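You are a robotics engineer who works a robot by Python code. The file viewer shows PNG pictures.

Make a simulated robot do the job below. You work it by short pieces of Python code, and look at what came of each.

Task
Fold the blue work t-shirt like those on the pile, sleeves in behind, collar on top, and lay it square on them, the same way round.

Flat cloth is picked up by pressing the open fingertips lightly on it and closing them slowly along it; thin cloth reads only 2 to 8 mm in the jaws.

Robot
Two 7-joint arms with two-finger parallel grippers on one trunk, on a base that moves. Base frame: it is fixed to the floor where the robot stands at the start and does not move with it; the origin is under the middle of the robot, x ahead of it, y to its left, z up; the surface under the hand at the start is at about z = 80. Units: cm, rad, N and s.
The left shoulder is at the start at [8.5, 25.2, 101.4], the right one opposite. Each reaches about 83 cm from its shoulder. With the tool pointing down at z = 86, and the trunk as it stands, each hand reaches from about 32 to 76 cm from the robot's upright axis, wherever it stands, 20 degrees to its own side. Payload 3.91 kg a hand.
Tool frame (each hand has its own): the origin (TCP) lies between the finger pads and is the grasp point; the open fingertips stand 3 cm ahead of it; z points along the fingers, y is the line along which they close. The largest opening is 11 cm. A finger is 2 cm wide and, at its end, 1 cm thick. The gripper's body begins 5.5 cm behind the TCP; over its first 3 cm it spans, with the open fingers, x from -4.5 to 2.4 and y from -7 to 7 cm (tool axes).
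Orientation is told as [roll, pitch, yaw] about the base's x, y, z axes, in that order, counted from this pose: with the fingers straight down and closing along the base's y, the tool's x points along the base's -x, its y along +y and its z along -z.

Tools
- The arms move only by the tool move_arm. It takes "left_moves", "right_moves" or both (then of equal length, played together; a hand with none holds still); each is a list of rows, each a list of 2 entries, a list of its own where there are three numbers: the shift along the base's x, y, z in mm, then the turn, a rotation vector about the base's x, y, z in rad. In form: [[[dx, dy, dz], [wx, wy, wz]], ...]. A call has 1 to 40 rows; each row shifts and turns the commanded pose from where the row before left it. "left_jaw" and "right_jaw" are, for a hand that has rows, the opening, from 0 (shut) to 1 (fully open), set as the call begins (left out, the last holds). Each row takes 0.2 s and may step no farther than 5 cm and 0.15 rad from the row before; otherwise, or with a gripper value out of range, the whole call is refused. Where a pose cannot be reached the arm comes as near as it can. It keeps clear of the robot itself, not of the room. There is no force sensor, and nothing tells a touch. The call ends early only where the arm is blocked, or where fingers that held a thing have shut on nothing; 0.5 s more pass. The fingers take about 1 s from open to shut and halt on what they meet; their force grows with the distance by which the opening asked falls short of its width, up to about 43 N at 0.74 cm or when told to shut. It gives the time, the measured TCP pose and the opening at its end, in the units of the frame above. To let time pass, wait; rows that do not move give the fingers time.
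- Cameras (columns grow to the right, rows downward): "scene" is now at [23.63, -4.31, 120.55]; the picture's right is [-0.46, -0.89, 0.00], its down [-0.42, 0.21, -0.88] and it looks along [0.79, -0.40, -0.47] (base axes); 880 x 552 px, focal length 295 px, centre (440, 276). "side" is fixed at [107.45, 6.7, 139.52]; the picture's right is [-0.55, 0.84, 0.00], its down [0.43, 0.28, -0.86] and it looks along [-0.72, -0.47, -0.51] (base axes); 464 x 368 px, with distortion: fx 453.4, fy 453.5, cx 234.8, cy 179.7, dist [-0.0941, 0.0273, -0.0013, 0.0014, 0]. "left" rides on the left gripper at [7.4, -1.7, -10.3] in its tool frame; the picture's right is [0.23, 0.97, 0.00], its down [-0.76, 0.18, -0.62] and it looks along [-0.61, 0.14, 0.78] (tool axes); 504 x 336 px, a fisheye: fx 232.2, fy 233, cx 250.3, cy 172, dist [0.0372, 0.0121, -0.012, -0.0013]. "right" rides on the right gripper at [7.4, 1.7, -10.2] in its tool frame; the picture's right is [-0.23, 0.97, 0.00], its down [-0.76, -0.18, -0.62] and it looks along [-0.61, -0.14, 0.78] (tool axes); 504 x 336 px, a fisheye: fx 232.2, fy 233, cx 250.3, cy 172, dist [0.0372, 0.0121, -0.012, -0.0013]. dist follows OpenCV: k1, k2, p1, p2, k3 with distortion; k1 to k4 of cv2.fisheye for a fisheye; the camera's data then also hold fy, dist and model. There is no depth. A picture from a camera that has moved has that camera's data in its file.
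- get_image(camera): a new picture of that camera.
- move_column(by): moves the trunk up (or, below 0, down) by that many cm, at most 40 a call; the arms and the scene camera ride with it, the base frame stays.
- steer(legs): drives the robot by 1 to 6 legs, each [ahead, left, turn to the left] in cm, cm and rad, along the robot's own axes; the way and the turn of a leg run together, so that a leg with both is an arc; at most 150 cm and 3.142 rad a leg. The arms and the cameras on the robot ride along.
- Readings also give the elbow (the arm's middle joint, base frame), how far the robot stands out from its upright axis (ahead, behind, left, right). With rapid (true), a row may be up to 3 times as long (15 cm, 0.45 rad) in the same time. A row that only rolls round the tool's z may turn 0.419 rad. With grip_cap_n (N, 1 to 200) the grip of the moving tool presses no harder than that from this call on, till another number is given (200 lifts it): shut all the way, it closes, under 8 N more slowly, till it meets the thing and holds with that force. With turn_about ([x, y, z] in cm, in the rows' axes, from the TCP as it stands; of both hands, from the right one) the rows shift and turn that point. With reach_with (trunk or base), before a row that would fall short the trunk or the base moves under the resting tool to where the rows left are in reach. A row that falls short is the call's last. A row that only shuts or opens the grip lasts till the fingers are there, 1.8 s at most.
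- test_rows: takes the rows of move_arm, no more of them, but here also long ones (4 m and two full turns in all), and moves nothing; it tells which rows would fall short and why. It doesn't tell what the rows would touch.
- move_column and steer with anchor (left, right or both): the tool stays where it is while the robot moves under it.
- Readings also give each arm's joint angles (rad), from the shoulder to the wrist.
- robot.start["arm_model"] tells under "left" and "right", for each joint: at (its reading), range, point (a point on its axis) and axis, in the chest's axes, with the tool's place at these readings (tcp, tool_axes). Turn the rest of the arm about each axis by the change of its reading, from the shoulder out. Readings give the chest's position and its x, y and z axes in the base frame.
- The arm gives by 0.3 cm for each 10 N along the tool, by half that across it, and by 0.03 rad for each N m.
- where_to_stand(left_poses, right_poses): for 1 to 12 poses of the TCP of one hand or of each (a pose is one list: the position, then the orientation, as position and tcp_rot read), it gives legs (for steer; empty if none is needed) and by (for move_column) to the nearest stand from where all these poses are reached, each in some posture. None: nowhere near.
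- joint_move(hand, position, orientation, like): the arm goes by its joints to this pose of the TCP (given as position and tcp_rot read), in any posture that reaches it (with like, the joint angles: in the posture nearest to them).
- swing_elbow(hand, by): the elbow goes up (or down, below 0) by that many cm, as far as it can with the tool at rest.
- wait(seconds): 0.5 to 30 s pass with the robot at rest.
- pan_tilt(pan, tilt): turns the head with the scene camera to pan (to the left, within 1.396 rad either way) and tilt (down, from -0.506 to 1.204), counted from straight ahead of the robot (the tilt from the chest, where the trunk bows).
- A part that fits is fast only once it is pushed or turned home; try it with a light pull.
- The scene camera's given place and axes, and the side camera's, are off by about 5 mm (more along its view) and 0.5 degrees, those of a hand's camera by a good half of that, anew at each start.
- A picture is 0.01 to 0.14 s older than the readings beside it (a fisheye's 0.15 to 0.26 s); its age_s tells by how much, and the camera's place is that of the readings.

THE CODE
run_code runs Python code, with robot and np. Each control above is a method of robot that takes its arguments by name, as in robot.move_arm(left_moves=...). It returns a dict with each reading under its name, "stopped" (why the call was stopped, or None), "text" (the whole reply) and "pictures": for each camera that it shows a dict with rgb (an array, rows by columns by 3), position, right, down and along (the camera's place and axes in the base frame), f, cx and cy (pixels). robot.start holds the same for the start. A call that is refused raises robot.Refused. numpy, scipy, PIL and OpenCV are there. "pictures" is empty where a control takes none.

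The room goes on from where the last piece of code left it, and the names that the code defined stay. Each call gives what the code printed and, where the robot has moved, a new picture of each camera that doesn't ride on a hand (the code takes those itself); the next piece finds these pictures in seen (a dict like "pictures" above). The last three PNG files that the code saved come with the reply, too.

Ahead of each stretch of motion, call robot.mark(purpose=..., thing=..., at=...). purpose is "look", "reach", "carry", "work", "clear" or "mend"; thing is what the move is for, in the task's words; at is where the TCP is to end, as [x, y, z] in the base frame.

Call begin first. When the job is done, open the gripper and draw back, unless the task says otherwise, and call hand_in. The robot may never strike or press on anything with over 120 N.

Request:
begin()

```text
The code runs in /workdir/runs/start0.
time: 0.0
left_position: [42.56, -6.86, 113.04]
left_tcp_rot: [0.004, -0.009, 0.004]
left_width: 11.0
left_joint angles: [2.824, -0.033, -1.435, 1.223, -0.99, 1.866, -1.749]
left_elbow: [34.81, 21.1, 121.61]
right_position: [35.01, -50.32, 112.15]
right_tcp_rot: [-0.007, -0.003, -0.004]
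right_width: 11.0
right_joint angles: [0.899, 2.325, -0.054, 1.689, 2.327, -1.737, 0.054]
right_elbow: [4.9, -49.61, 124.0]
trunk travel left (down, up): [-27.4, 24.1]
robot x, y, heading: [-0.03, 0.05, 0.006]
stands out: [47.0, 32.0, 31.0, 58.0]
chest position: [6.88, -0.0, 102.55]
chest axes: [[0.8193, 0.0, -0.5733], [0.0, 1.0, 0.0], [0.5733, 0.0, 0.8193]]
head pan, tilt: [-0.473, 0.489]
at 0 s; pictures: scene, side
```

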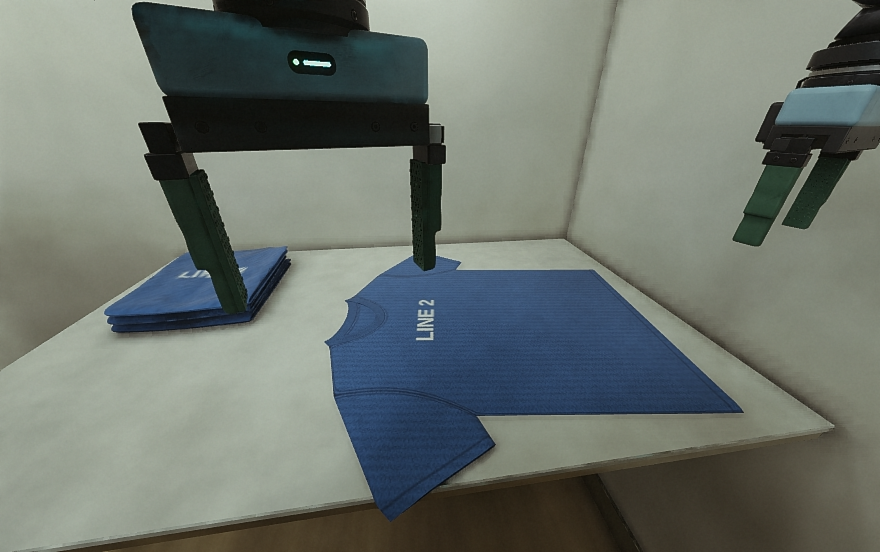

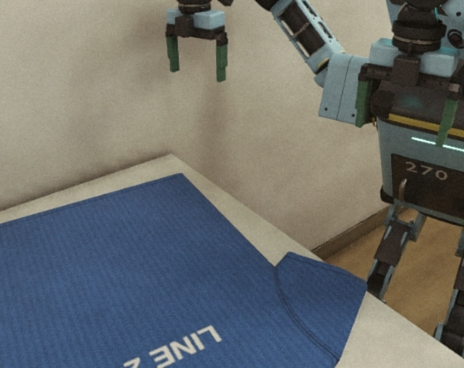

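```python
from PIL import Image
import cv2, json
print(robot.start.keys())
for k,v in robot.start.items():
    if k not in('pictures','text'): print(k,v)
P={}
for c in ['scene','side','left','right']:
    r=robot.get_image(camera=c)
    p=r['pictures'][c]; P[c]=p
    print(c,{k:v for k,v in p.items() if k!='rgb'})
def save(p,name,s=2,box=None):
    a=p['rgb'] if isinstance(p,dict) else p
    im=Image.fromarray(a)
    if box: im=im.crop(box)
    im=im.resize((int(im.width*s),int(im.height*s)),Image.LANCZOS); im.save(name)
save(P['scene'],'scene0.png',2); save(P['left'],'left0.png',2); save(P['right'],'right0.png',2)
```

```text
dict_keys(['stopped', 'text', 'time', 'left_position', 'left_tcp_rot', 'left_width', 'left_joint angles', 'left_elbow', 'right_position', 'right_tcp_rot', 'right_width', 'right_joint angles', 'right_elbow', 'trunk travel left (down, up)', 'robot x, y, heading', 'stands out', 'chest position', 'chest axes', 'head pan, tilt', 'pictures', 'arm_model'])
stopped None
time 0.0
left_position [42.56, -6.86, 113.04]
left_tcp_rot [0.004, -0.009, 0.004]
left_width 11.0
left_joint angles [2.824, -0.033, -1.435, 1.223, -0.99, 1.866, -1.749]
left_elbow [34.81, 21.1, 121.61]
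right_position [35.01, -50.32, 112.15]
right_tcp_rot [-0.007, -0.003, -0.004]
right_width 11.0
right_joint angles [0.899, 2.325, -0.054, 1.689, 2.327, -1.737, 0.054]
right_elbow [4.9, -49.61, 124.0]
trunk travel left (down, up) [-27.4, 24.1]
robot x, y, heading [-0.03, 0.05, 0.006]
stands out [47.0, 32.0, 31.0, 58.0]
chest position [6.88, -0.0, 102.55]
chest axes [[0.8193, 0.0, -0.5733], [0.0, 1.0, 0.0], [0.5733, 0.0, 0.8193]]
head pan, tilt [-0.473, 0.489]
arm_model {'left': {'at': [2.82447, -0.03351, -1.43466, 1.22313, -0.98908, 1.86523, -1.74899], 'range': [[-1.15192, 2.96706], [-0.40143, 2.56563], [-2.56563, 2.56563], [0.03491, 2.51327], [-2.86234, 2.86234], [-2.00713, 2.00713], [-3.00197, 3.00197]], 'point': [[2.0, 18.2, 0.0], [2.0, 25.2, 0.0], [5.11, 24.87, 9.48], [11.95, 21.11, 31.64], [12.73, 12.77, 37.58], [12.21, -6.92, 44.55], [15.4, -6.9, 40.07]], 'axis': [[0.0, -1.0, 0.0], [-0.9502, 0.0, 0.3118], [-0.3116, 0.0336, -0.9496], [0.9399, -0.1356, -0.3132], [0.0248, 0.9424, -0.3336], [0.8009, 0.181, 0.5708], [-0.5798, -0.0042, 0.8148]], 'slides': [False, False, False, False, False, False, False], 'tcp': [23.23, -6.84, 29.07], 'tool_axes': [[-0.8147, -0.0038, -0.5798], [-0.0055, 1.0, 0.0012], [0.5798, 0.0042, -0.8148]]}, 'right': {'at': [0.89884, 2.3253, -0.05358, 1.68983, 2.32687, -1.7359, 0.05323], 'range': [[-1.15192, 2.96706], [-0.40143, 2.56563], [-2.56563, 2.56563], [0.03491, 2.51327], [-2.86234, 2.86234], [-2.00713, 2.00713], [-3.00197, 3.00197]], 'point': [[2.0, -18.2, 0.0], [2.0, -25.2, 0.0], [-3.35, -32.47, 4.26], [-13.88, -49.56, 16.46], [-8.25, -51.25, 24.9], [6.6, -50.2, 39.54], [9.77, -50.24, 35.04]], 'axis': [[0.0, -1.0, 0.0], [-0.6226, 0.0, -0.7826], [-0.536, -0.7286, 0.4264], [-0.536, 0.6839, 0.4948], [0.7113, 0.0502, 0.7011], [0.037, -0.9987, 0.034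], [0.5755, -0.0065, -0.8178]], 'slides': [False, False, False, False, False, False, False], 'tcp': [17.54, -50.32, 24.0], 'tool_axes': [[-0.8178, 0.0034, -0.5755], [0.0065, 1.0, -0.0033], [0.5755, -0.0065, -0.8178]]}}
scene {'position': array([ 23.63,  -4.31, 120.55]), 'right': array([-0.4559, -0.89  ,  0.    ]), 'down': array([-0.4184,  0.2143, -0.8826]), 'along': array([ 0.7856, -0.4024, -0.4701]), 'f': 294.9, 'cx': 440.0, 'cy': 276.0, 'age_s': 0.018}
side {'position': array([107.45,   6.7 , 139.52]), 'right': array([-0.5461,  0.8377,  0.    ]), 'down': array([ 0.4289,  0.2796, -0.859 ]), 'along': array([-0.7196, -0.4691, -0.512 ]), 'f': 453.4, 'cx': 234.8, 'cy': 179.7, 'fy': 453.5, 'dist': array([-0.0941,  0.0273, -0.0013,  0.0014,  0.    ]), 'model': 'radial', 'age_s': 0.057}
left {'position': array([ 35.16,  -8.61, 123.28]), 'right': array([-0.2303,  0.9732,  0.002 ]), 'down': array([0.7548, 0.1773, 0.6316]), 'along': array([ 0.6142,  0.1469, -0.7753]), 'f': 232.2, 'cx': 250.3, 'cy': 172.0, 'fy': 233.0, 'dist': array([ 0.0372,  0.0121, -0.012 , -0.0013]), 'model': 'fisheye', 'age_s': 0.195}
right {'position': array([ 27.69, -48.55, 122.31]), 'right': array([ 0.231 ,  0.9729, -0.005 ]), 'down': array([ 0.7579, -0.1768,  0.628 ]), 'along': array([ 0.6101, -0.1488, -0.7782]), 'f': 232.2, 'cx': 250.3, 'cy': 172.0, 'fy': 233.0, 'dist': array([ 0.0372,  0.0121, -0.012 , -0.0013]), 'model': 'fisheye', 'age_s': 0.25}
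at 0 s; pictures: scene0.png, left0.png, right0.png
```

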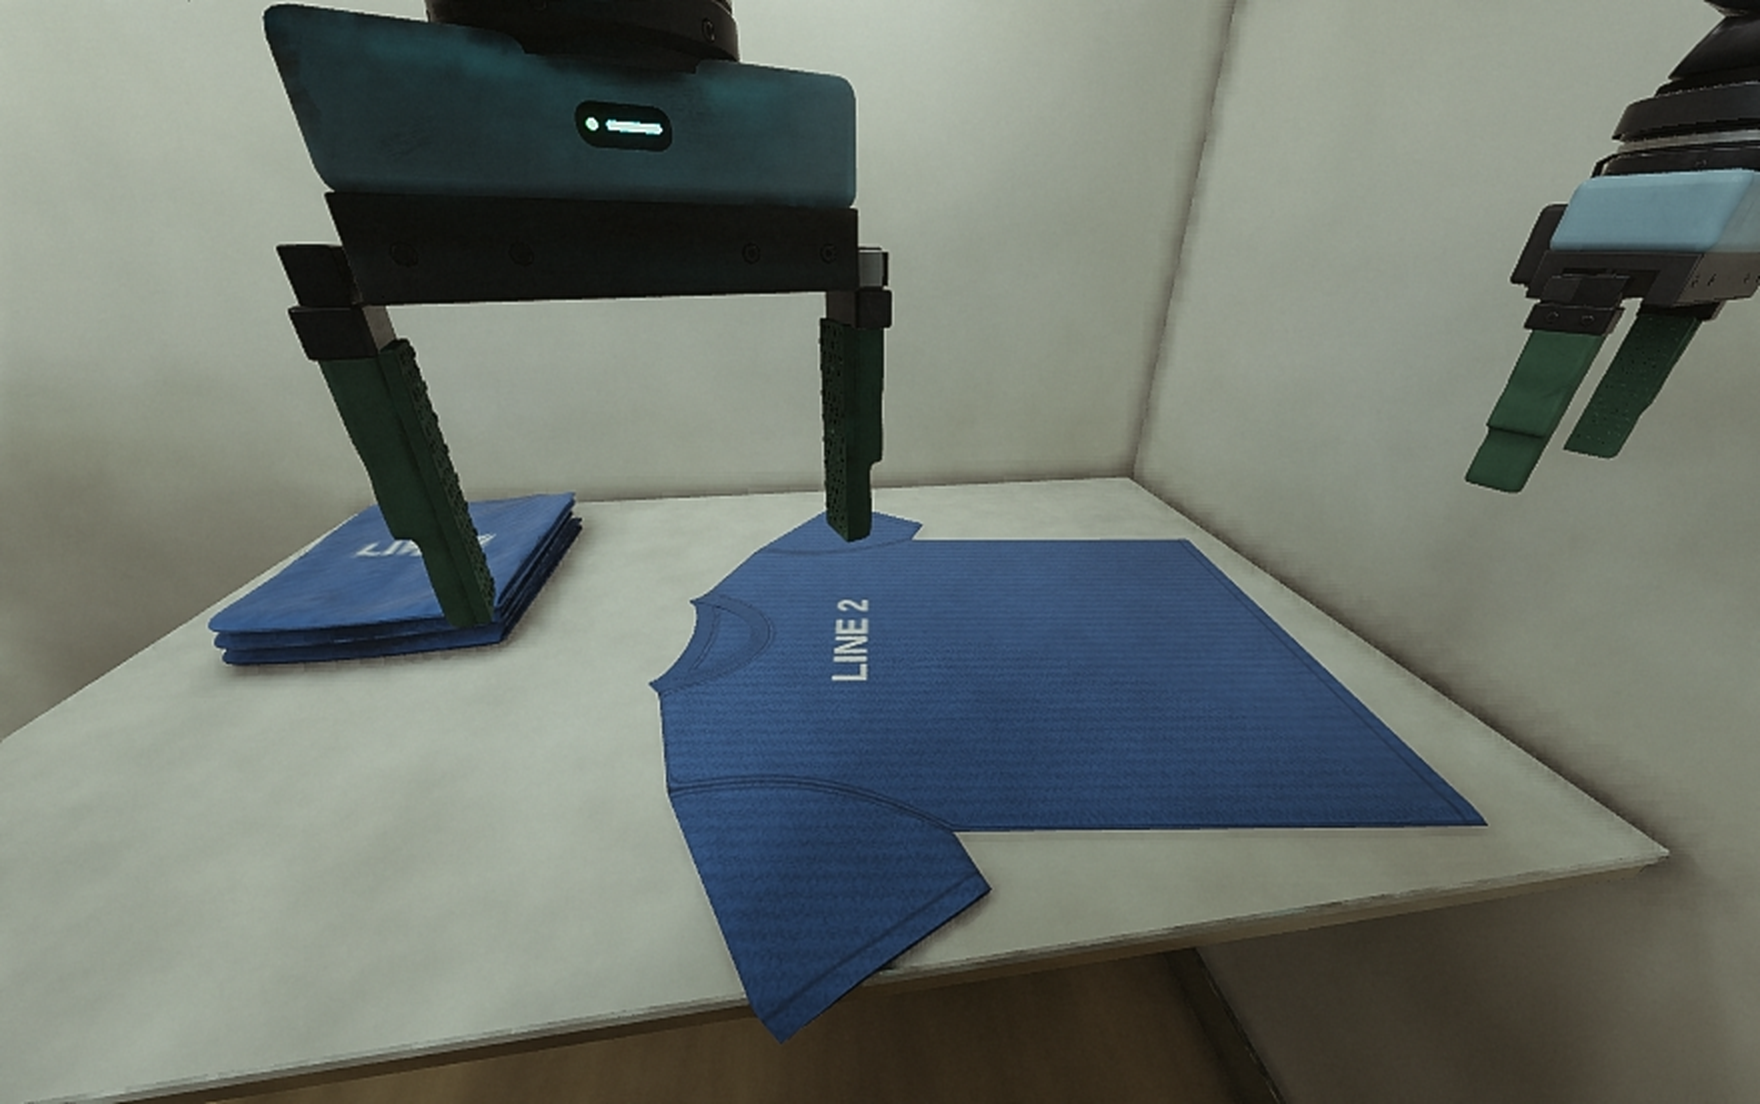

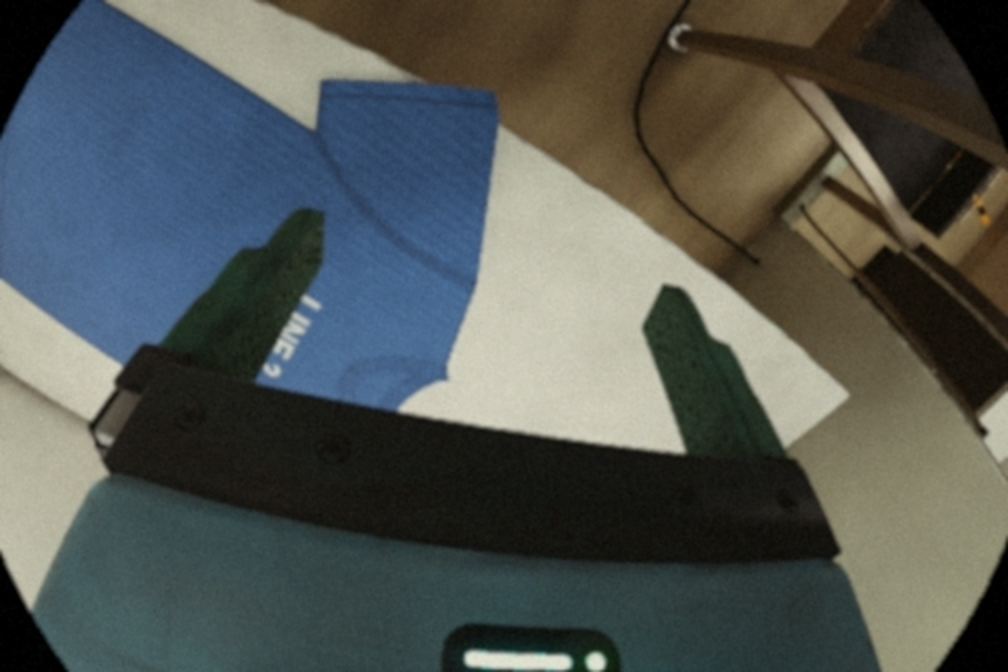

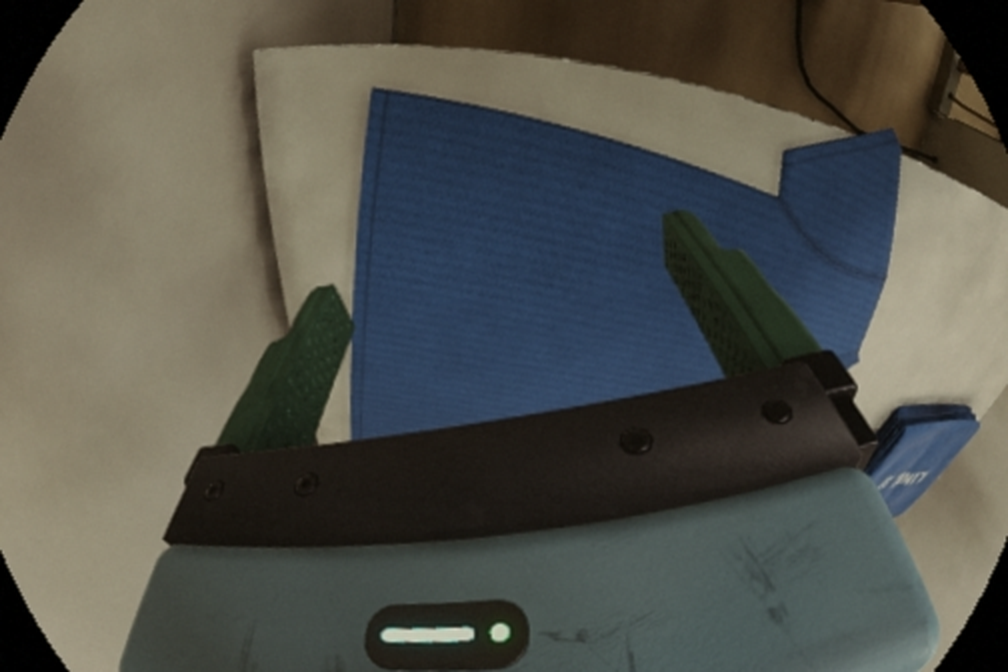

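```python
def proj(p,X):
    X=np.asarray(X,float); d=X-p['position']
    x=d@p['right']; y=d@p['down']; z=d@p['along']
    m=p.get('model'); fy=p.get('fy',p['f'])
    if m=='fisheye':
        r=np.hypot(x,y); th=np.arctan2(r,z); k=p['dist']
        td=th*(1+k[0]*th**2+k[1]*th**4+k[2]*th**6+k[3]*th**8)
        s=td/np.maximum(r,1e-9); u=x*s; v=y*s
        u=np.where(th>1.4,1e4,u)
    else:
        zz=np.where(z>1e-3,z,1e-3)
        u=x/zz; v=y/zz
        if m=='radial':
            k1,k2,p1,p2,k3=p['dist']; r2=u*u+v*v; f=1+k1*r2+k2*r2**2+k3*r2**3
            u,v=u*f+2*p1*u*v+p2*(r2+2*u*u), v*f+p1*(r2+2*v*v)+2*p2*u*v
    return np.stack([u*p['f']+p['cx'],v*fy+p['cy']],-1)
def ray(p,uv):
    uv=np.array(uv,float).reshape(-1,1,2); fy=p.get('fy',p['f'])
    K=np.array([[p['f'],0,p['cx']],[0,fy,p['cy']],[0,0,1.]]); m=p.get('model')
    if m=='fisheye': n=cv2.fisheye.undistortPoints(uv,K,np.array(p['dist'],float))
    elif m=='radial': n=cv2.undistortPoints(uv,K,np.array(p['dist'],float))
    else: n=cv2.undistortPoints(uv,K,None)
    n=n.reshape(-1,2); d=n[:,:1]*p['right']+n[:,1:]*p['down']+p['along']
    return d/np.linalg.norm(d,axis=1,keepdims=True)
def onz(p,uv,z=80):
    d=ray(p,uv); t=(z-p['position'][2])/d[:,2]
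    return (p['position']+d*t[:,None]).squeeze()
def tri(obs):
    A=np.zeros((3,3));b=np.zeros(3)
    for p,uv in obs:
        d=ray(p,uv)[0]; M=np.eye(3)-np.outer(d,d); A+=M; b+=M@p['position']
    X=np.linalg.solve(A,b)
    return X,[np.round(proj(p,X)-uv,1) for p,uv in obs]
def top(p,name=None,z=80,xr=(20,140),yr=(-100,70),s=7,grid=10):
    xs=xr[1]-np.arange(int((xr[1]-xr[0])*s))/s; ys=yr[1]-np.arange(int((yr[1]-yr[0])*s))/s
    X,Y=np.meshgrid(xs,ys,indexing='ij')
    uv=proj(p,np.stack([X,Y,np.full_like(X,z)],-1)).astype(np.float32)
    im=cv2.remap(p['rgb'],uv[...,0],uv[...,1],cv2.INTER_CUBIC).copy()
    if grid:
        ov=im.copy()
        for x in range(int(np.ceil(xr[0]/grid)*grid),int(xr[1]),grid):
            r=int((xr[1]-x)*s); cv2.line(ov,(0,r),(im.shape[1],r),(255,255,0),1); cv2.putText(im,str(x),(2,r-2),0,0.45,(255,0,0),1);cv2.putText(ov,str(x),(2,r-2),0,0.45,(255,0,0),1)
        for y in range(int(np.ceil(yr[0]/grid)*grid),int(yr[1]),grid):
            c=int((yr[1]-y)*s); cv2.line(ov,(c,0),(c,im.shape[0]),(255,255,0),1); cv2.putText(im,str(y),(c+2,12),0,0.45,(255,0,0),1);cv2.putText(ov,str(y),(c+2,12),0,0.45,(255,0,0),1)
        im=cv2.addWeighted(im,0.7,ov,0.3,0)
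    if name: Image.fromarray(im).save(name)
    return im
top(P['scene'],'t1.png'); top(P['right'],'t2.png'); 
save(P['scene'],'pile.png',6,(90,230,310,350))
S=P['scene']
print(tri([(S,(743.5,412.5)),(P['right'],(186,44)),(P['side'],(182,173))]))
print(tri([(S,(834,427)),(P['right'],(127,24.5)),(P['side'],(172,153))]))
print(tri([(S,(477,415)),(P['right'],(389.5,98)),(P['side'],(275,266)),(P['left'],(158,66))]))
print(tri([(S,(495.5,444.5)),(P['right'],(392,75)),(P['side'],(289,251)),(P['left'],(160.5,40))]))
print(tri([(S,(391,521)),(P['right'],(447,64.5)),(P['left'],(248,45.5))]))
```

```text
(array([ 29.61531883, -60.60568229,  80.45554423]), [array([-1.1, -3.6]), array([ 0.4, -3.3]), array([-0.5,  1.1])])
(array([ 22.2731058 , -70.03492183,  80.26065291]), [array([-0.7, -4.3]), array([ 0.1, -3. ]), array([-0.1,  1.6])])
(array([ 47.93171713, -23.36470901,  80.25570318]), [array([ 0.9, -1.5]), array([ 2.4, -1.1]), array([-2.3,  1.5]), array([ 0.2, -1.1])])
(array([ 42.79862122, -23.09601169,  80.46906232]), [array([ 1.3, -2.6]), array([ 2.7, -1.4]), array([-2.7,  1.7]), array([ 0.9, -1.3])])
(array([41.89193303, -7.20237812, 78.2683389 ]), [array([ 1.1, -2.9]), array([-0.2, -1.6]), array([0.8, 1.1])])
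at 0 s; pictures: t1.png, t2.png, pile.png
```

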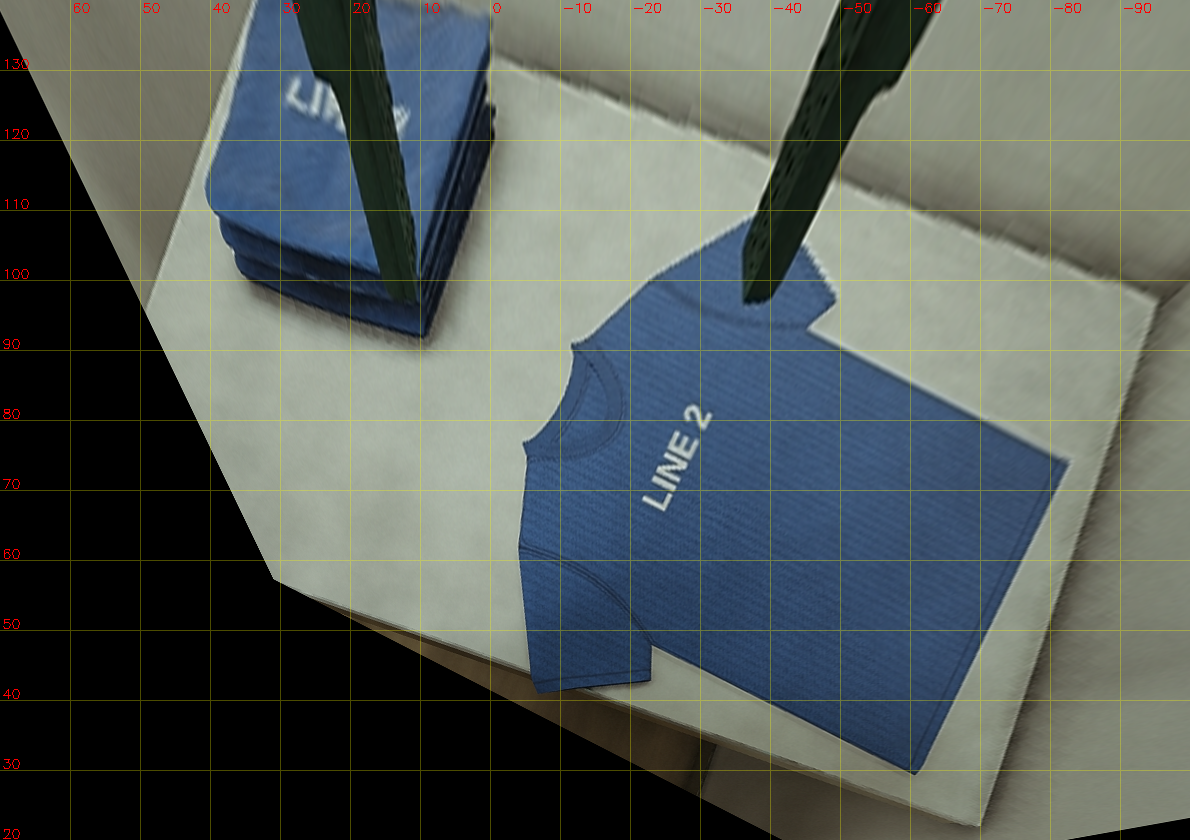

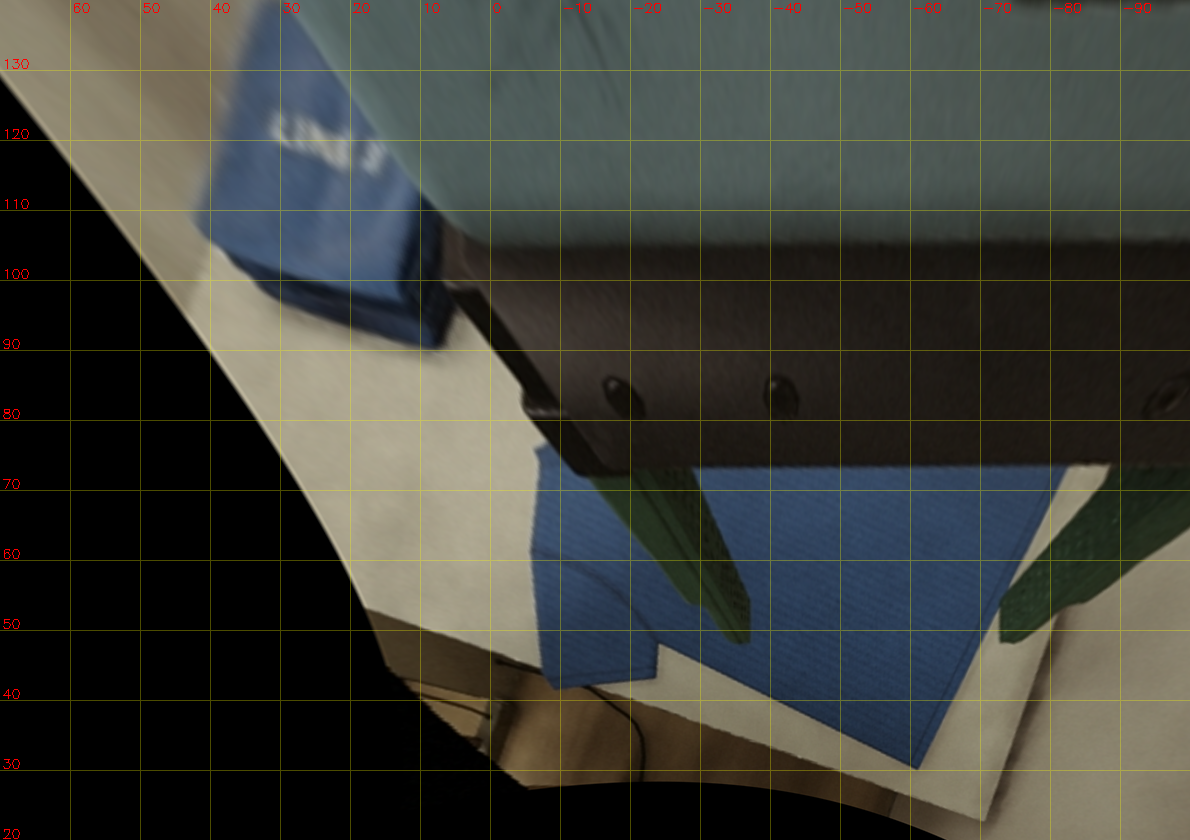

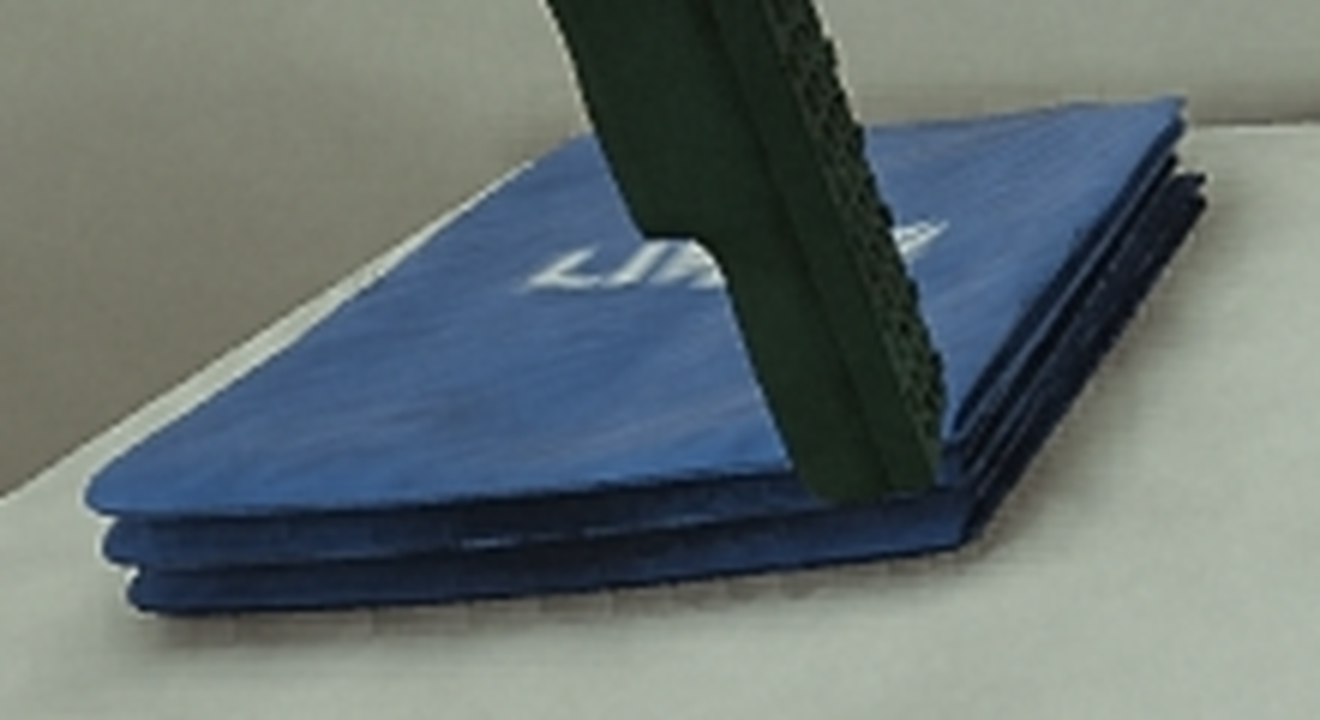

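```python
robot.mark(purpose="look",thing="pile of folded t-shirts",at=[42.56,-6.86,113.04])
r=robot.pan_tilt(pan=0.55,tilt=0.5)
print(r['text'])
S1=robot.get_image(camera='scene')['pictures']['scene']
save(S1,'scene1.png',2)
```

```text
time: 1.7
left_position: [42.56, -6.85, 113.04]
left_tcp_rot: [0.004, -0.009, 0.004]
left_width: 11.0
left_joint angles: [2.824, -0.033, -1.435, 1.223, -0.99, 1.866, -1.749]
left_elbow: [34.81, 21.1, 121.61]
right_position: [35.01, -50.32, 112.15]
right_tcp_rot: [-0.007, -0.003, -0.004]
right_width: 11.0
right_joint angles: [0.899, 2.325, -0.054, 1.689, 2.327, -1.737, 0.052]
right_elbow: [4.9, -49.61, 124.0]
trunk travel left (down, up): [-27.4, 24.1]
robot x, y, heading: [-0.03, 0.05, 0.006]
stands out: [47.0, 32.0, 31.0, 58.0]
chest position: [6.88, -0.0, 102.55]
chest axes: [[0.8193, 0.0, -0.5733], [0.0, 1.0, 0.0], [0.5733, 0.0, 0.8193]]
head pan, tilt: [0.55, 0.499]
at 2 s; pictures: scene, side, scene1.png
```

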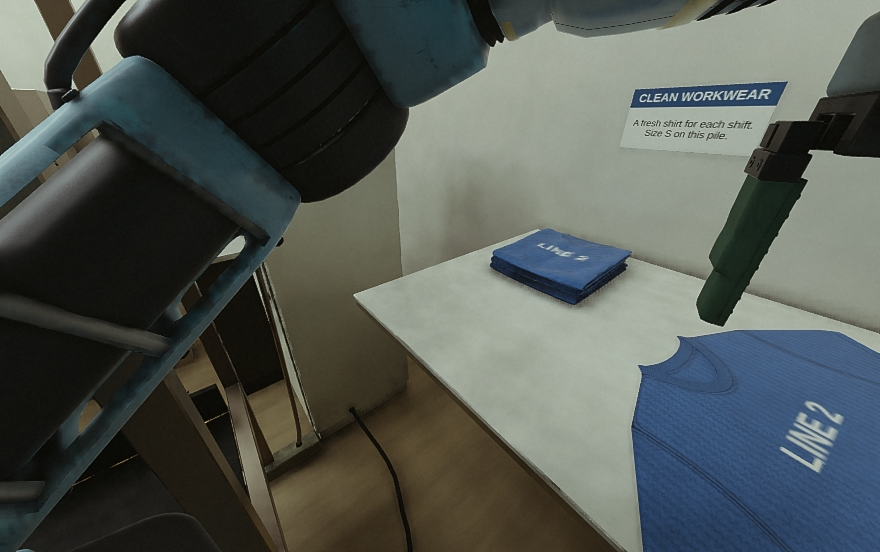

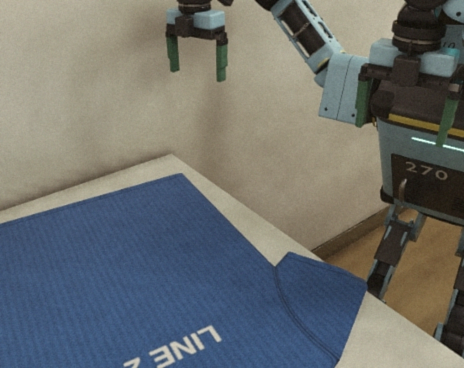

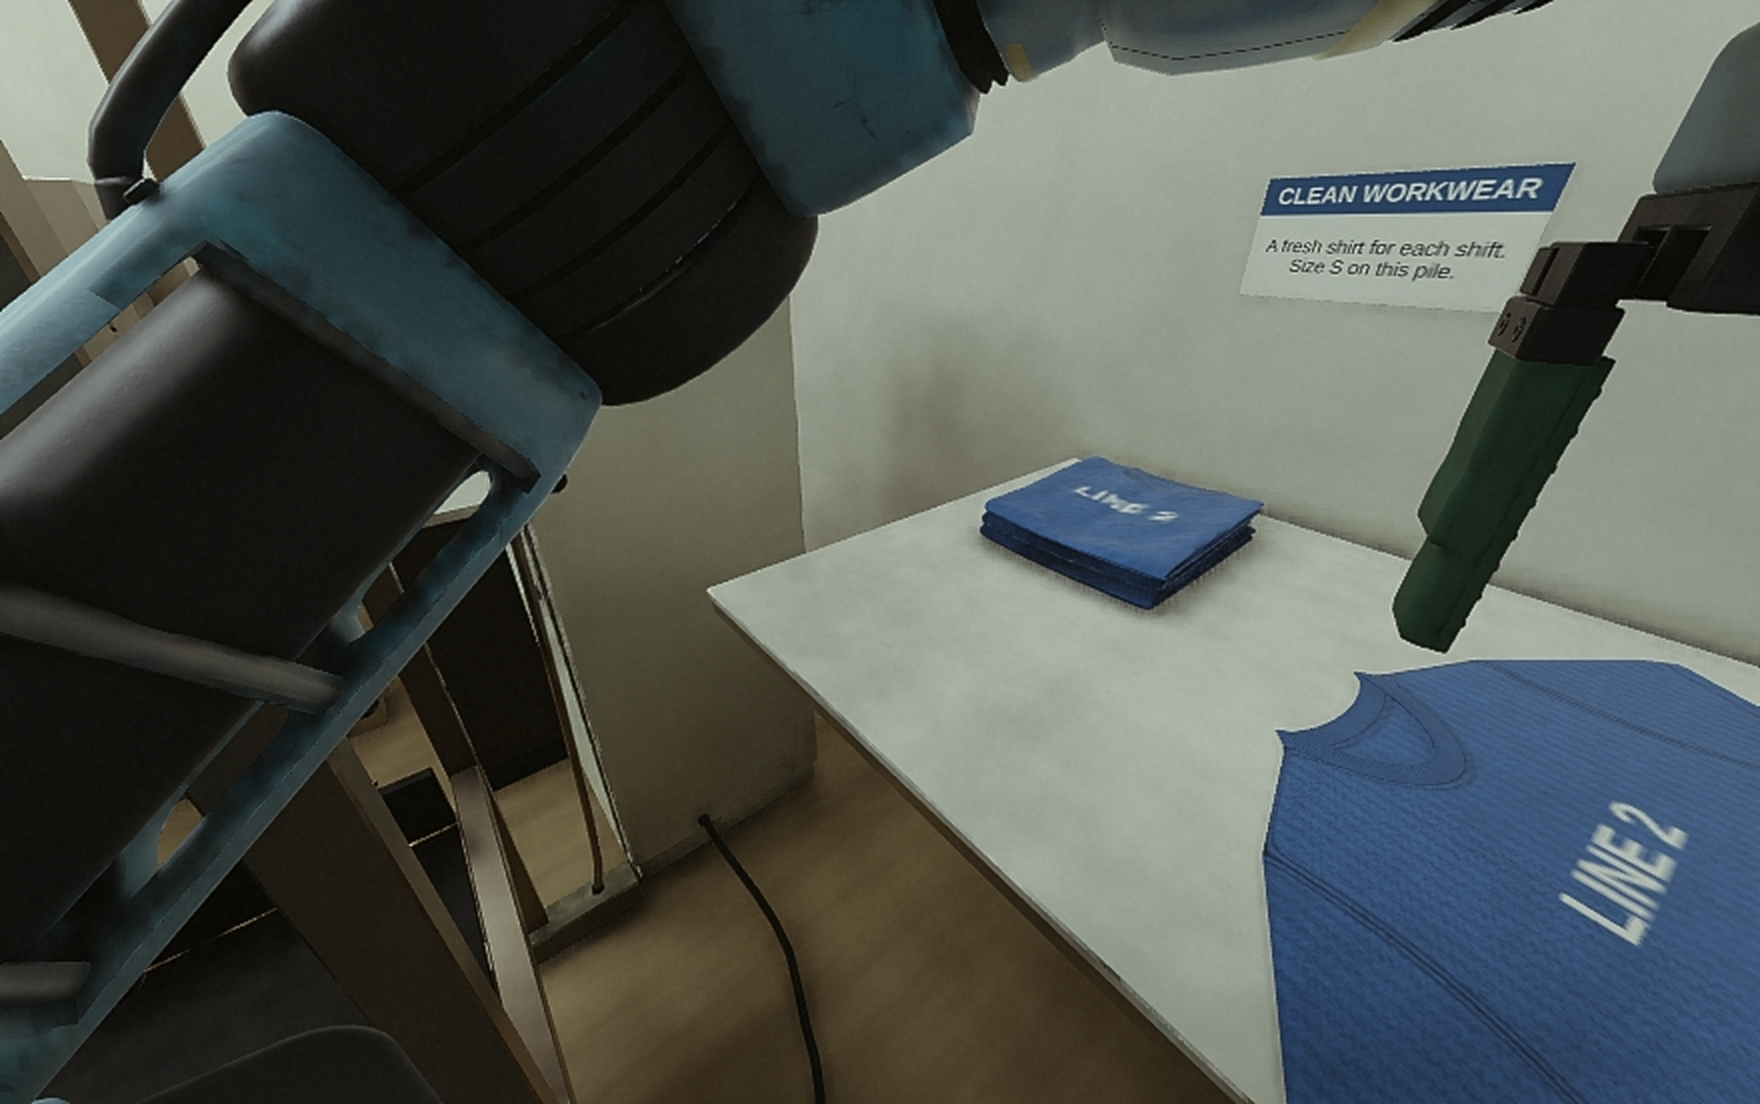

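```python
save(S1,'pile1.png',8,(480,215,640,315))
for n,uv in dict(tl=(354,294),fl=(538,229)).items(): print(n,onz(S1,uv))
for n,uv in dict(cable=(352,410),cable2=(409,550),wallc=(407,385),w2=(320,440),w3=(268,480)).items(): print(n,onz(S1,uv,0))
print('leg',onz(P['left'],(340,19),0), onz(P['left'],(378,130),0))
top(S1,'t1.png',z=0,xr=(-40,180),yr=(-20,240),s=4,grid=20)
top(S1,'t2.png',z=84.5,xr=(70,140),yr=(-15,55),s=12,grid=5)
```

```text
tl [66.60909807 57.44568599 80.        ]
fl [140.93146347  30.56114123  80.        ]
cable [79.05107978 87.11622342  0.        ]
cable2 [52.44664558 34.26872743  0.        ]
wallc [104.0175434   74.07560972   0.        ]
w2 [61.66399455 87.8764766   0.        ]
w3 [ 4.10932817e+01  9.16876089e+01 -1.42108547e-14]
leg [2.60887091e+01 3.59292775e+01 1.42108547e-14] [79.29482889 88.02298904  0.        ]
at 2 s; pictures: pile1.png, t1.png, t2.png
```

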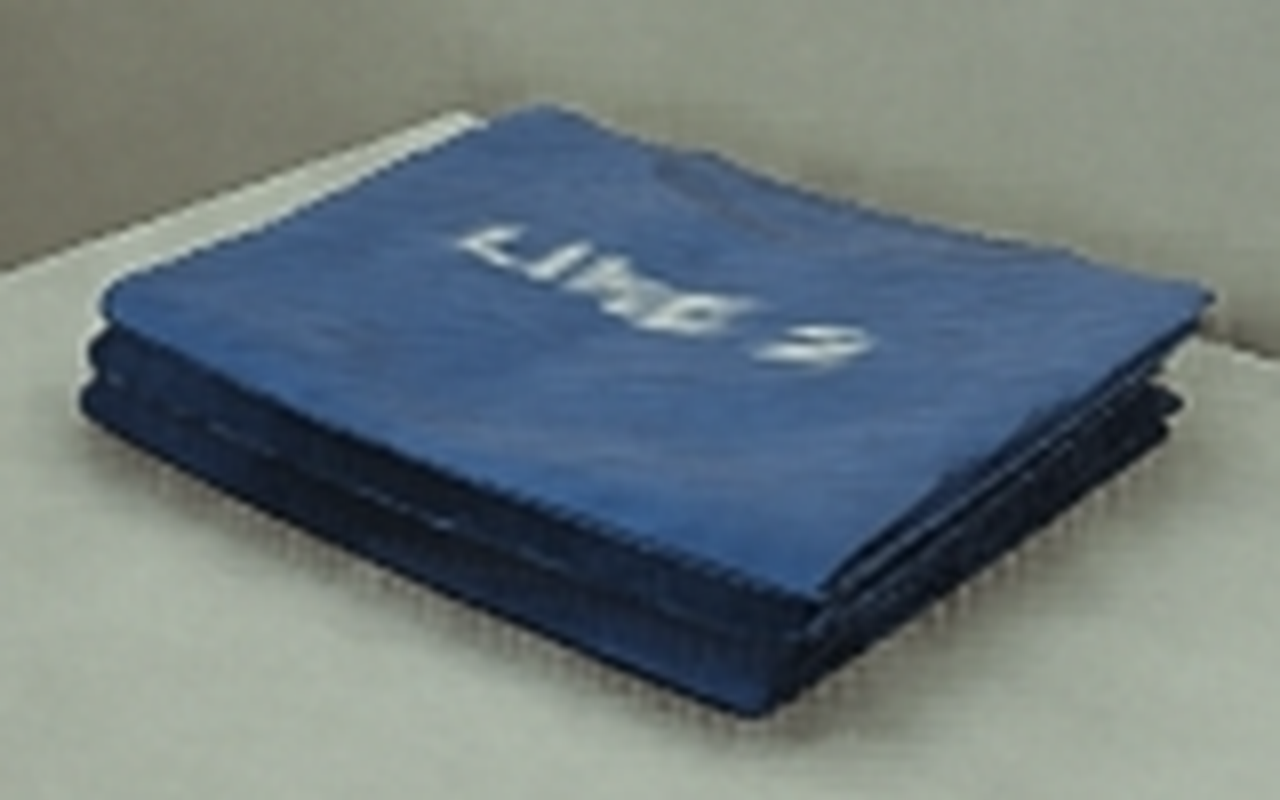

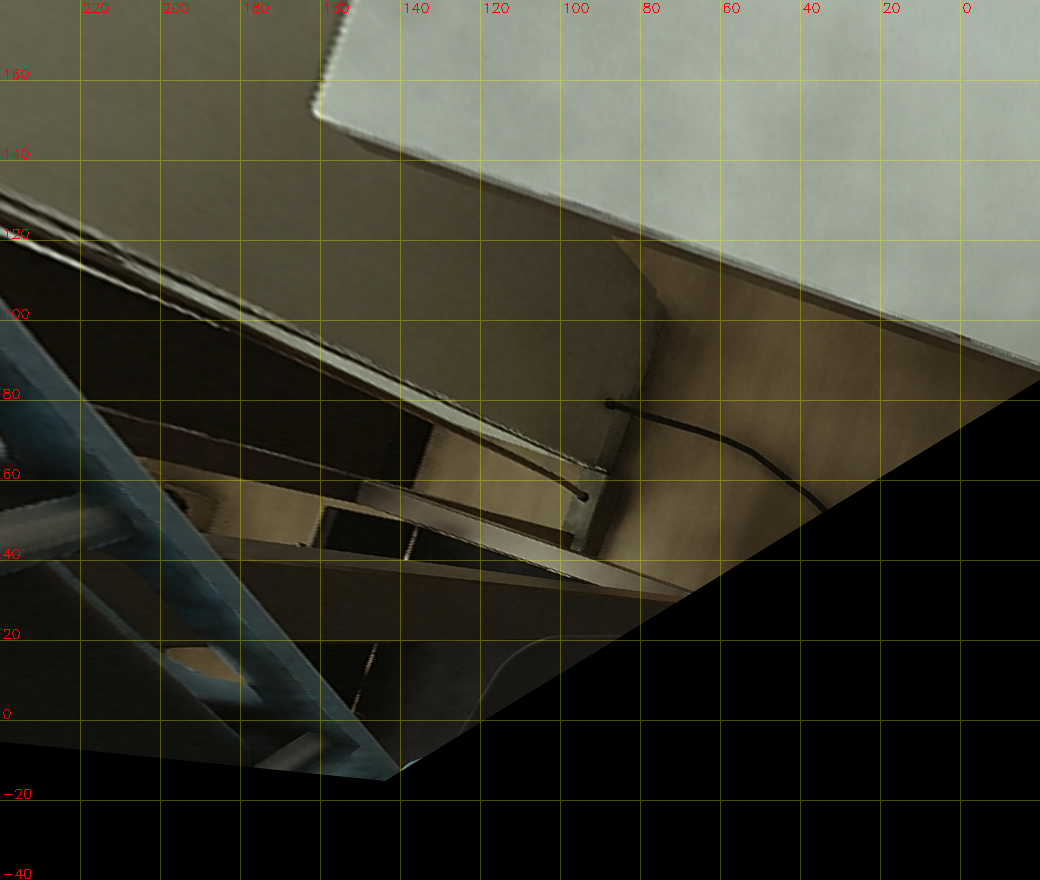

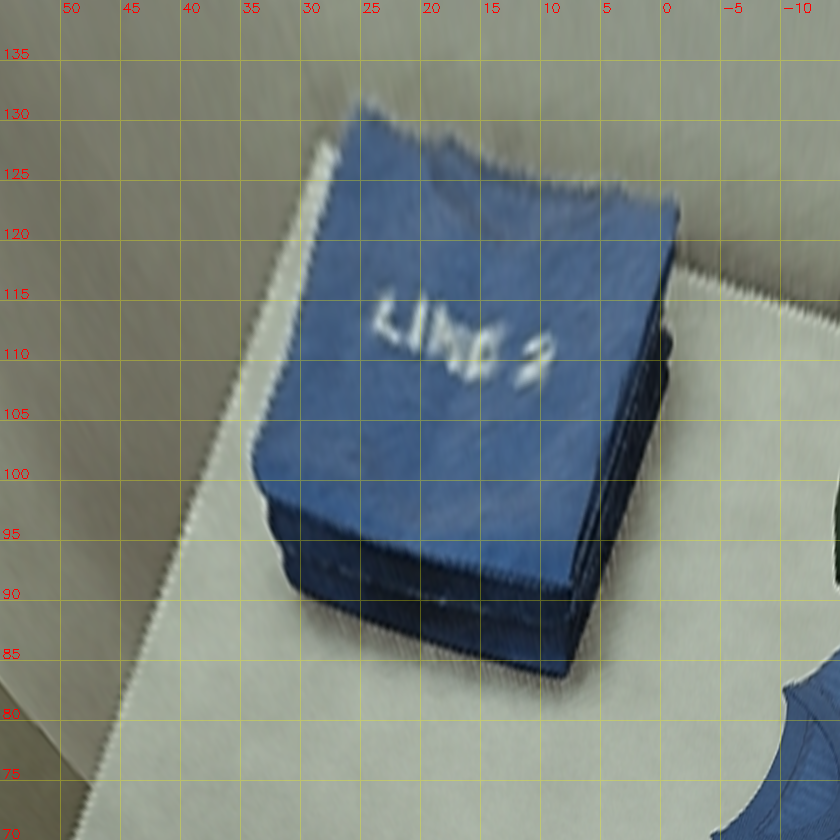

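```python
robot.mark(purpose="look",thing="free floor in front of the pile",at=[42.56,-6.86,113.04])
r=robot.pan_tilt(pan=0.9,tilt=1.15)
S2=robot.get_image(camera='scene')['pictures']['scene']
print({k:v for k,v in S2.items() if k!='rgb'})
a=(255*(S2['rgb']/255.)**0.6).astype(np.uint8)
save(a,'scene2.png',2)
```

```text
{'position': array([ 22.81,   5.16, 119.64]), 'right': array([ 0.5637, -0.826 ,  0.    ]), 'down': array([-0.4578, -0.3124, -0.8323]), 'along': array([ 0.6875,  0.4692, -0.5543]), 'f': 294.9, 'cx': 440.0, 'cy': 276.0, 'age_s': 0.027}
at 3 s; pictures: scene, side, scene2.png
```

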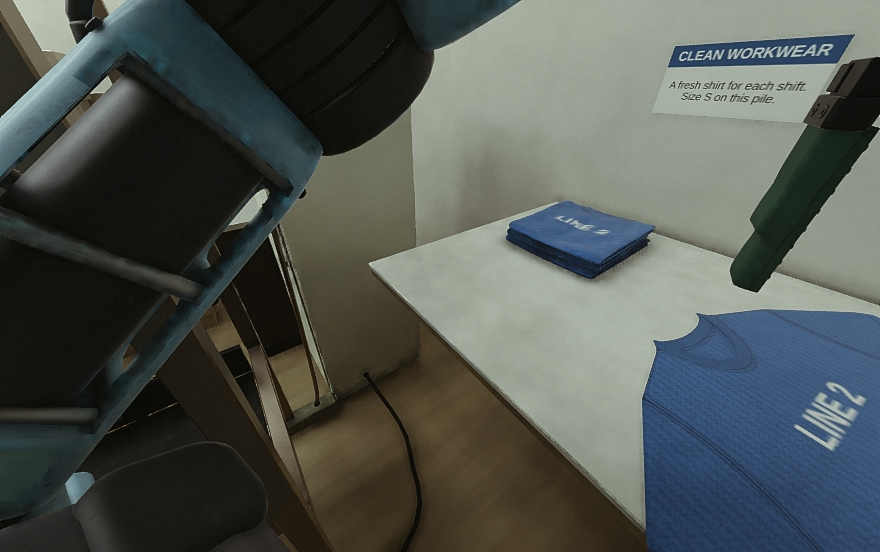

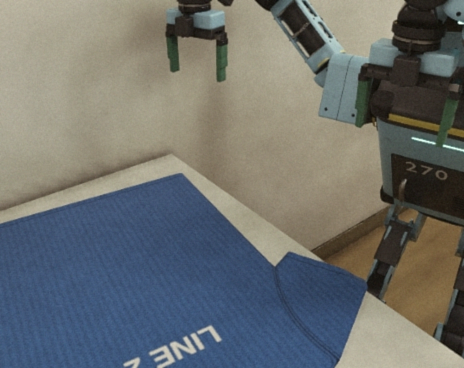

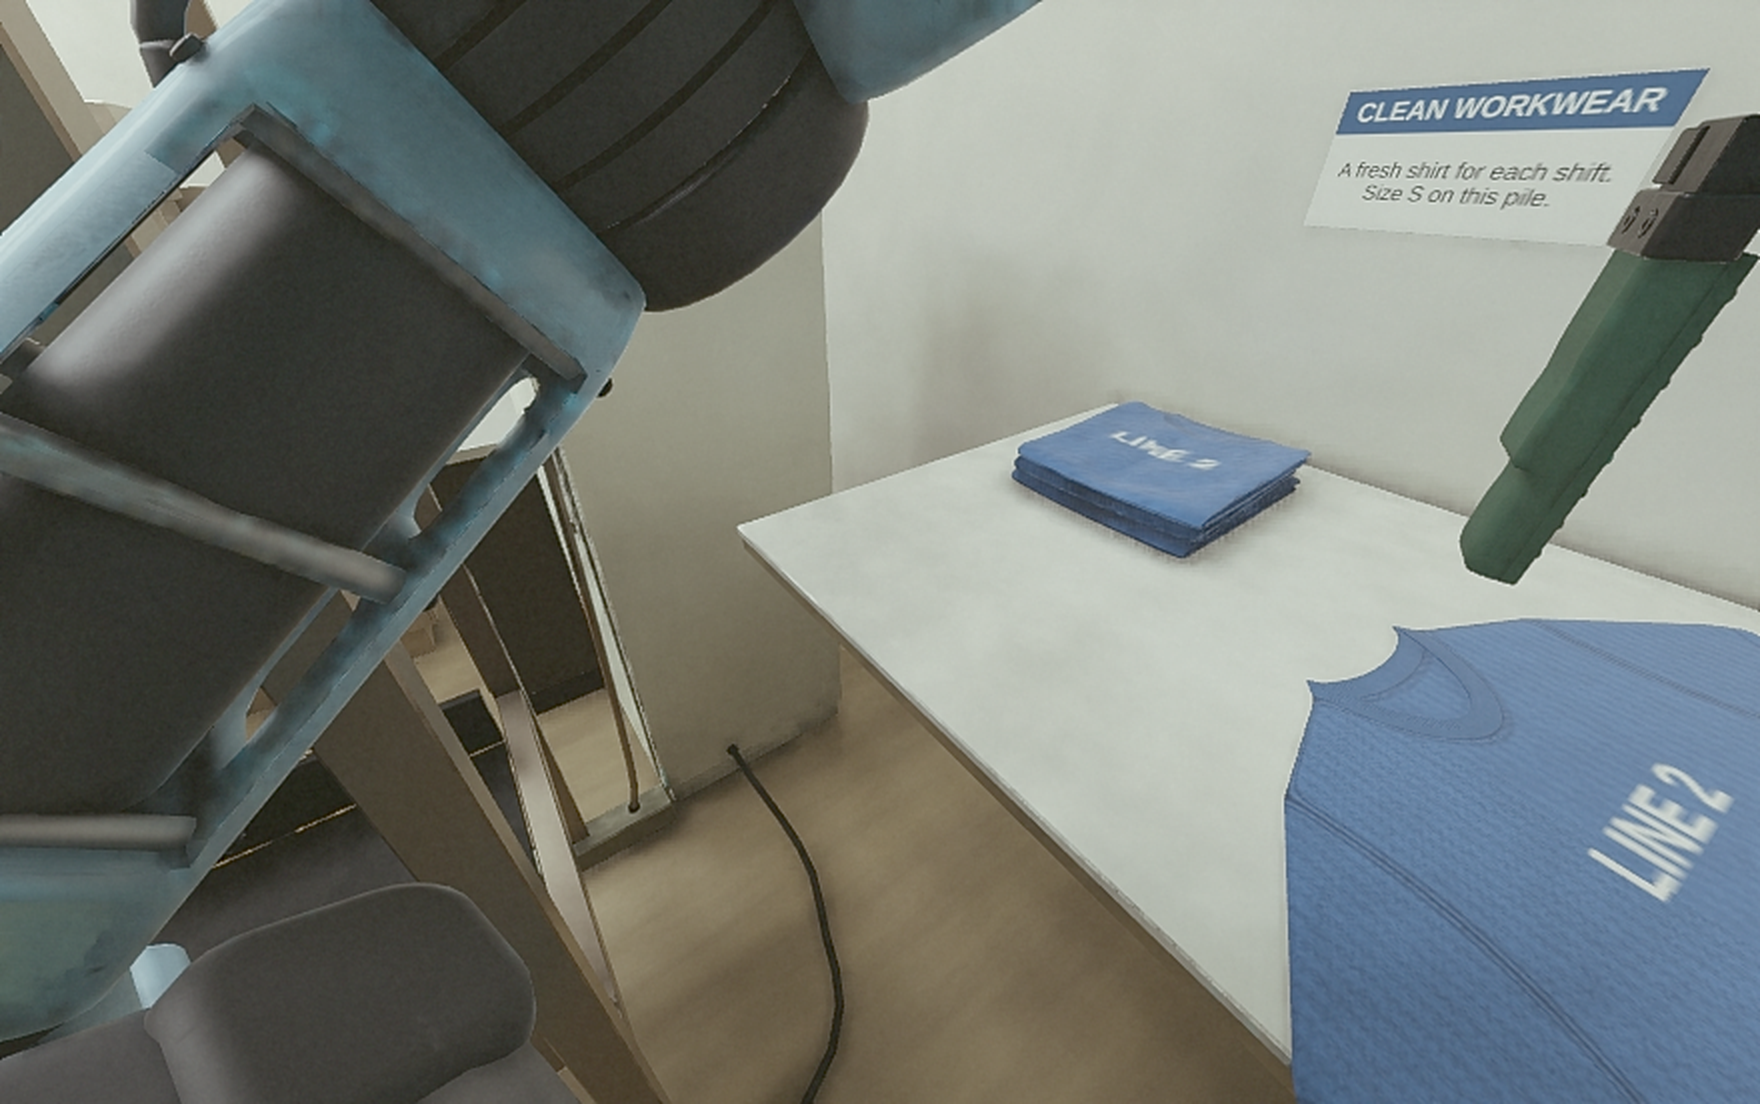

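```python
print(r['text'])
L=robot.get_image(camera='left')['pictures']['left']
a=(255*(L['rgb']/255.)**0.6).astype(np.uint8)
save(a,'l.png',5,(290,0,504,240))
for d in [80,90,95,100,105,110]:
    for pit in [0,-0.6,-1.0,-1.4]:
        w=robot.where_to_stand(left_poses=[[d,12,90,0,pit,0]],right_poses=[[d,-12,90,0,pit,0]])
        print(d,pit,{k:v for k,v in w.items() if k not in('text','pictures')})
```

```text
time: 2.7
left_position: [42.56, -6.86, 113.04]
left_tcp_rot: [0.004, -0.009, 0.004]
left_width: 11.0
left_joint angles: [2.824, -0.033, -1.435, 1.223, -0.99, 1.866, -1.749]
left_elbow: [34.81, 21.1, 121.61]
right_position: [35.01, -50.32, 112.15]
right_tcp_rot: [-0.007, -0.003, -0.004]
right_width: 11.0
right_joint angles: [0.899, 2.325, -0.054, 1.689, 2.327, -1.737, 0.052]
right_elbow: [4.9, -49.61, 124.0]
trunk travel left (down, up): [-27.4, 24.1]
robot x, y, heading: [-0.03, 0.05, 0.006]
stands out: [47.0, 32.0, 31.0, 58.0]
chest position: [6.88, -0.0, 102.55]
chest axes: [[0.8193, 0.0, -0.5733], [0.0, 1.0, 0.0], [0.5733, 0.0, 0.8193]]
head pan, tilt: [0.599, 0.588]
cut short: leg 1
80 0 {'stopped': None, 'legs': [[22.5, 0.0, 0.0]], 'by': 0.0}
80 -0.6 {'stopped': None, 'legs': [[15.0, 0.0, 0.0]], 'by': 0.0}
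80 -1.0 {'stopped': None, 'legs': [[7.5, 0.0, 0.0]], 'by': 0.0}
80 -1.4 {'stopped': None, 'legs': [[7.5, 0.0, 0.0]], 'by': 0.0}
90 0 {'stopped': None, 'legs': [[37.5, 0.0, 0.0]], 'by': 10.0}
90 -0.6 {'stopped': None, 'legs': [[22.5, 0.0, 0.0]], 'by': 0.0}
90 -1.0 {'stopped': None, 'legs': [[15.0, 0.0, 0.0]], 'by': -10.0}
90 -1.4 {'stopped': None, 'legs': [[15.0, 0.0, 0.0]], 'by': 0.0}
95 0 {'stopped': None, 'legs': [[37.5, 0.0, 0.0]], 'by': 10.0}
95 -0.6 {'stopped': None, 'legs': [[30.0, 0.0, 0.0]], 'by': 0.0}
95 -1.0 {'stopped': None, 'legs': [[22.5, 0.0, 0.0]], 'by': 0.0}
95 -1.4 {'stopped': None, 'legs': [[22.5, 0.0, 0.0]], 'by': 0.0}
100 0 {'stopped': None, 'legs': [[45.0, 7.5, 0.0], [0.0, 0.0, -0.262]], 'by': 10.0}
100 -0.6 {'stopped': None, 'legs': [[37.5, 0.0, 0.0]], 'by': 10.0}
100 -1.0 {'stopped': None, 'legs': [[30.0, 0.0, 0.0]], 'by': 0.0}
100 -1.4 {'stopped': None, 'legs': [[22.5, 0.0, 0.0]], 'by': -10.0}
105 0 {'stopped': None, 'legs': [[45.0, 7.5, 0.0], [0.0, 0.0, -0.262]], 'by': 10.0}
105 -0.6 {'stopped': None, 'legs': [[37.5, 0.0, 0.0]], 'by': 10.0}
105 -1.0 {'stopped': None, 'legs': [[37.5, 0.0, 0.0]], 'by': 10.0}
105 -1.4 {'stopped': None, 'legs': [[30.0, 0.0, 0.0]], 'by': 0.0}
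110 0 {'stopped': None, 'legs': None, 'by': None}
110 -0.6 {'stopped': None, 'legs': [[45.0, 7.5, 0.0], [0.0, 0.0, -0.262]], 'by': 10.0}
110 -1.0 {'stopped': None, 'legs': [[37.5, 0.0, 0.0]], 'by': 10.0}
110 -1.4 {'stopped': None, 'legs': [[37.5, 0.0, 0.0]], 'by': 10.0}
at 3 s; pictures: scene, side, l.png
```

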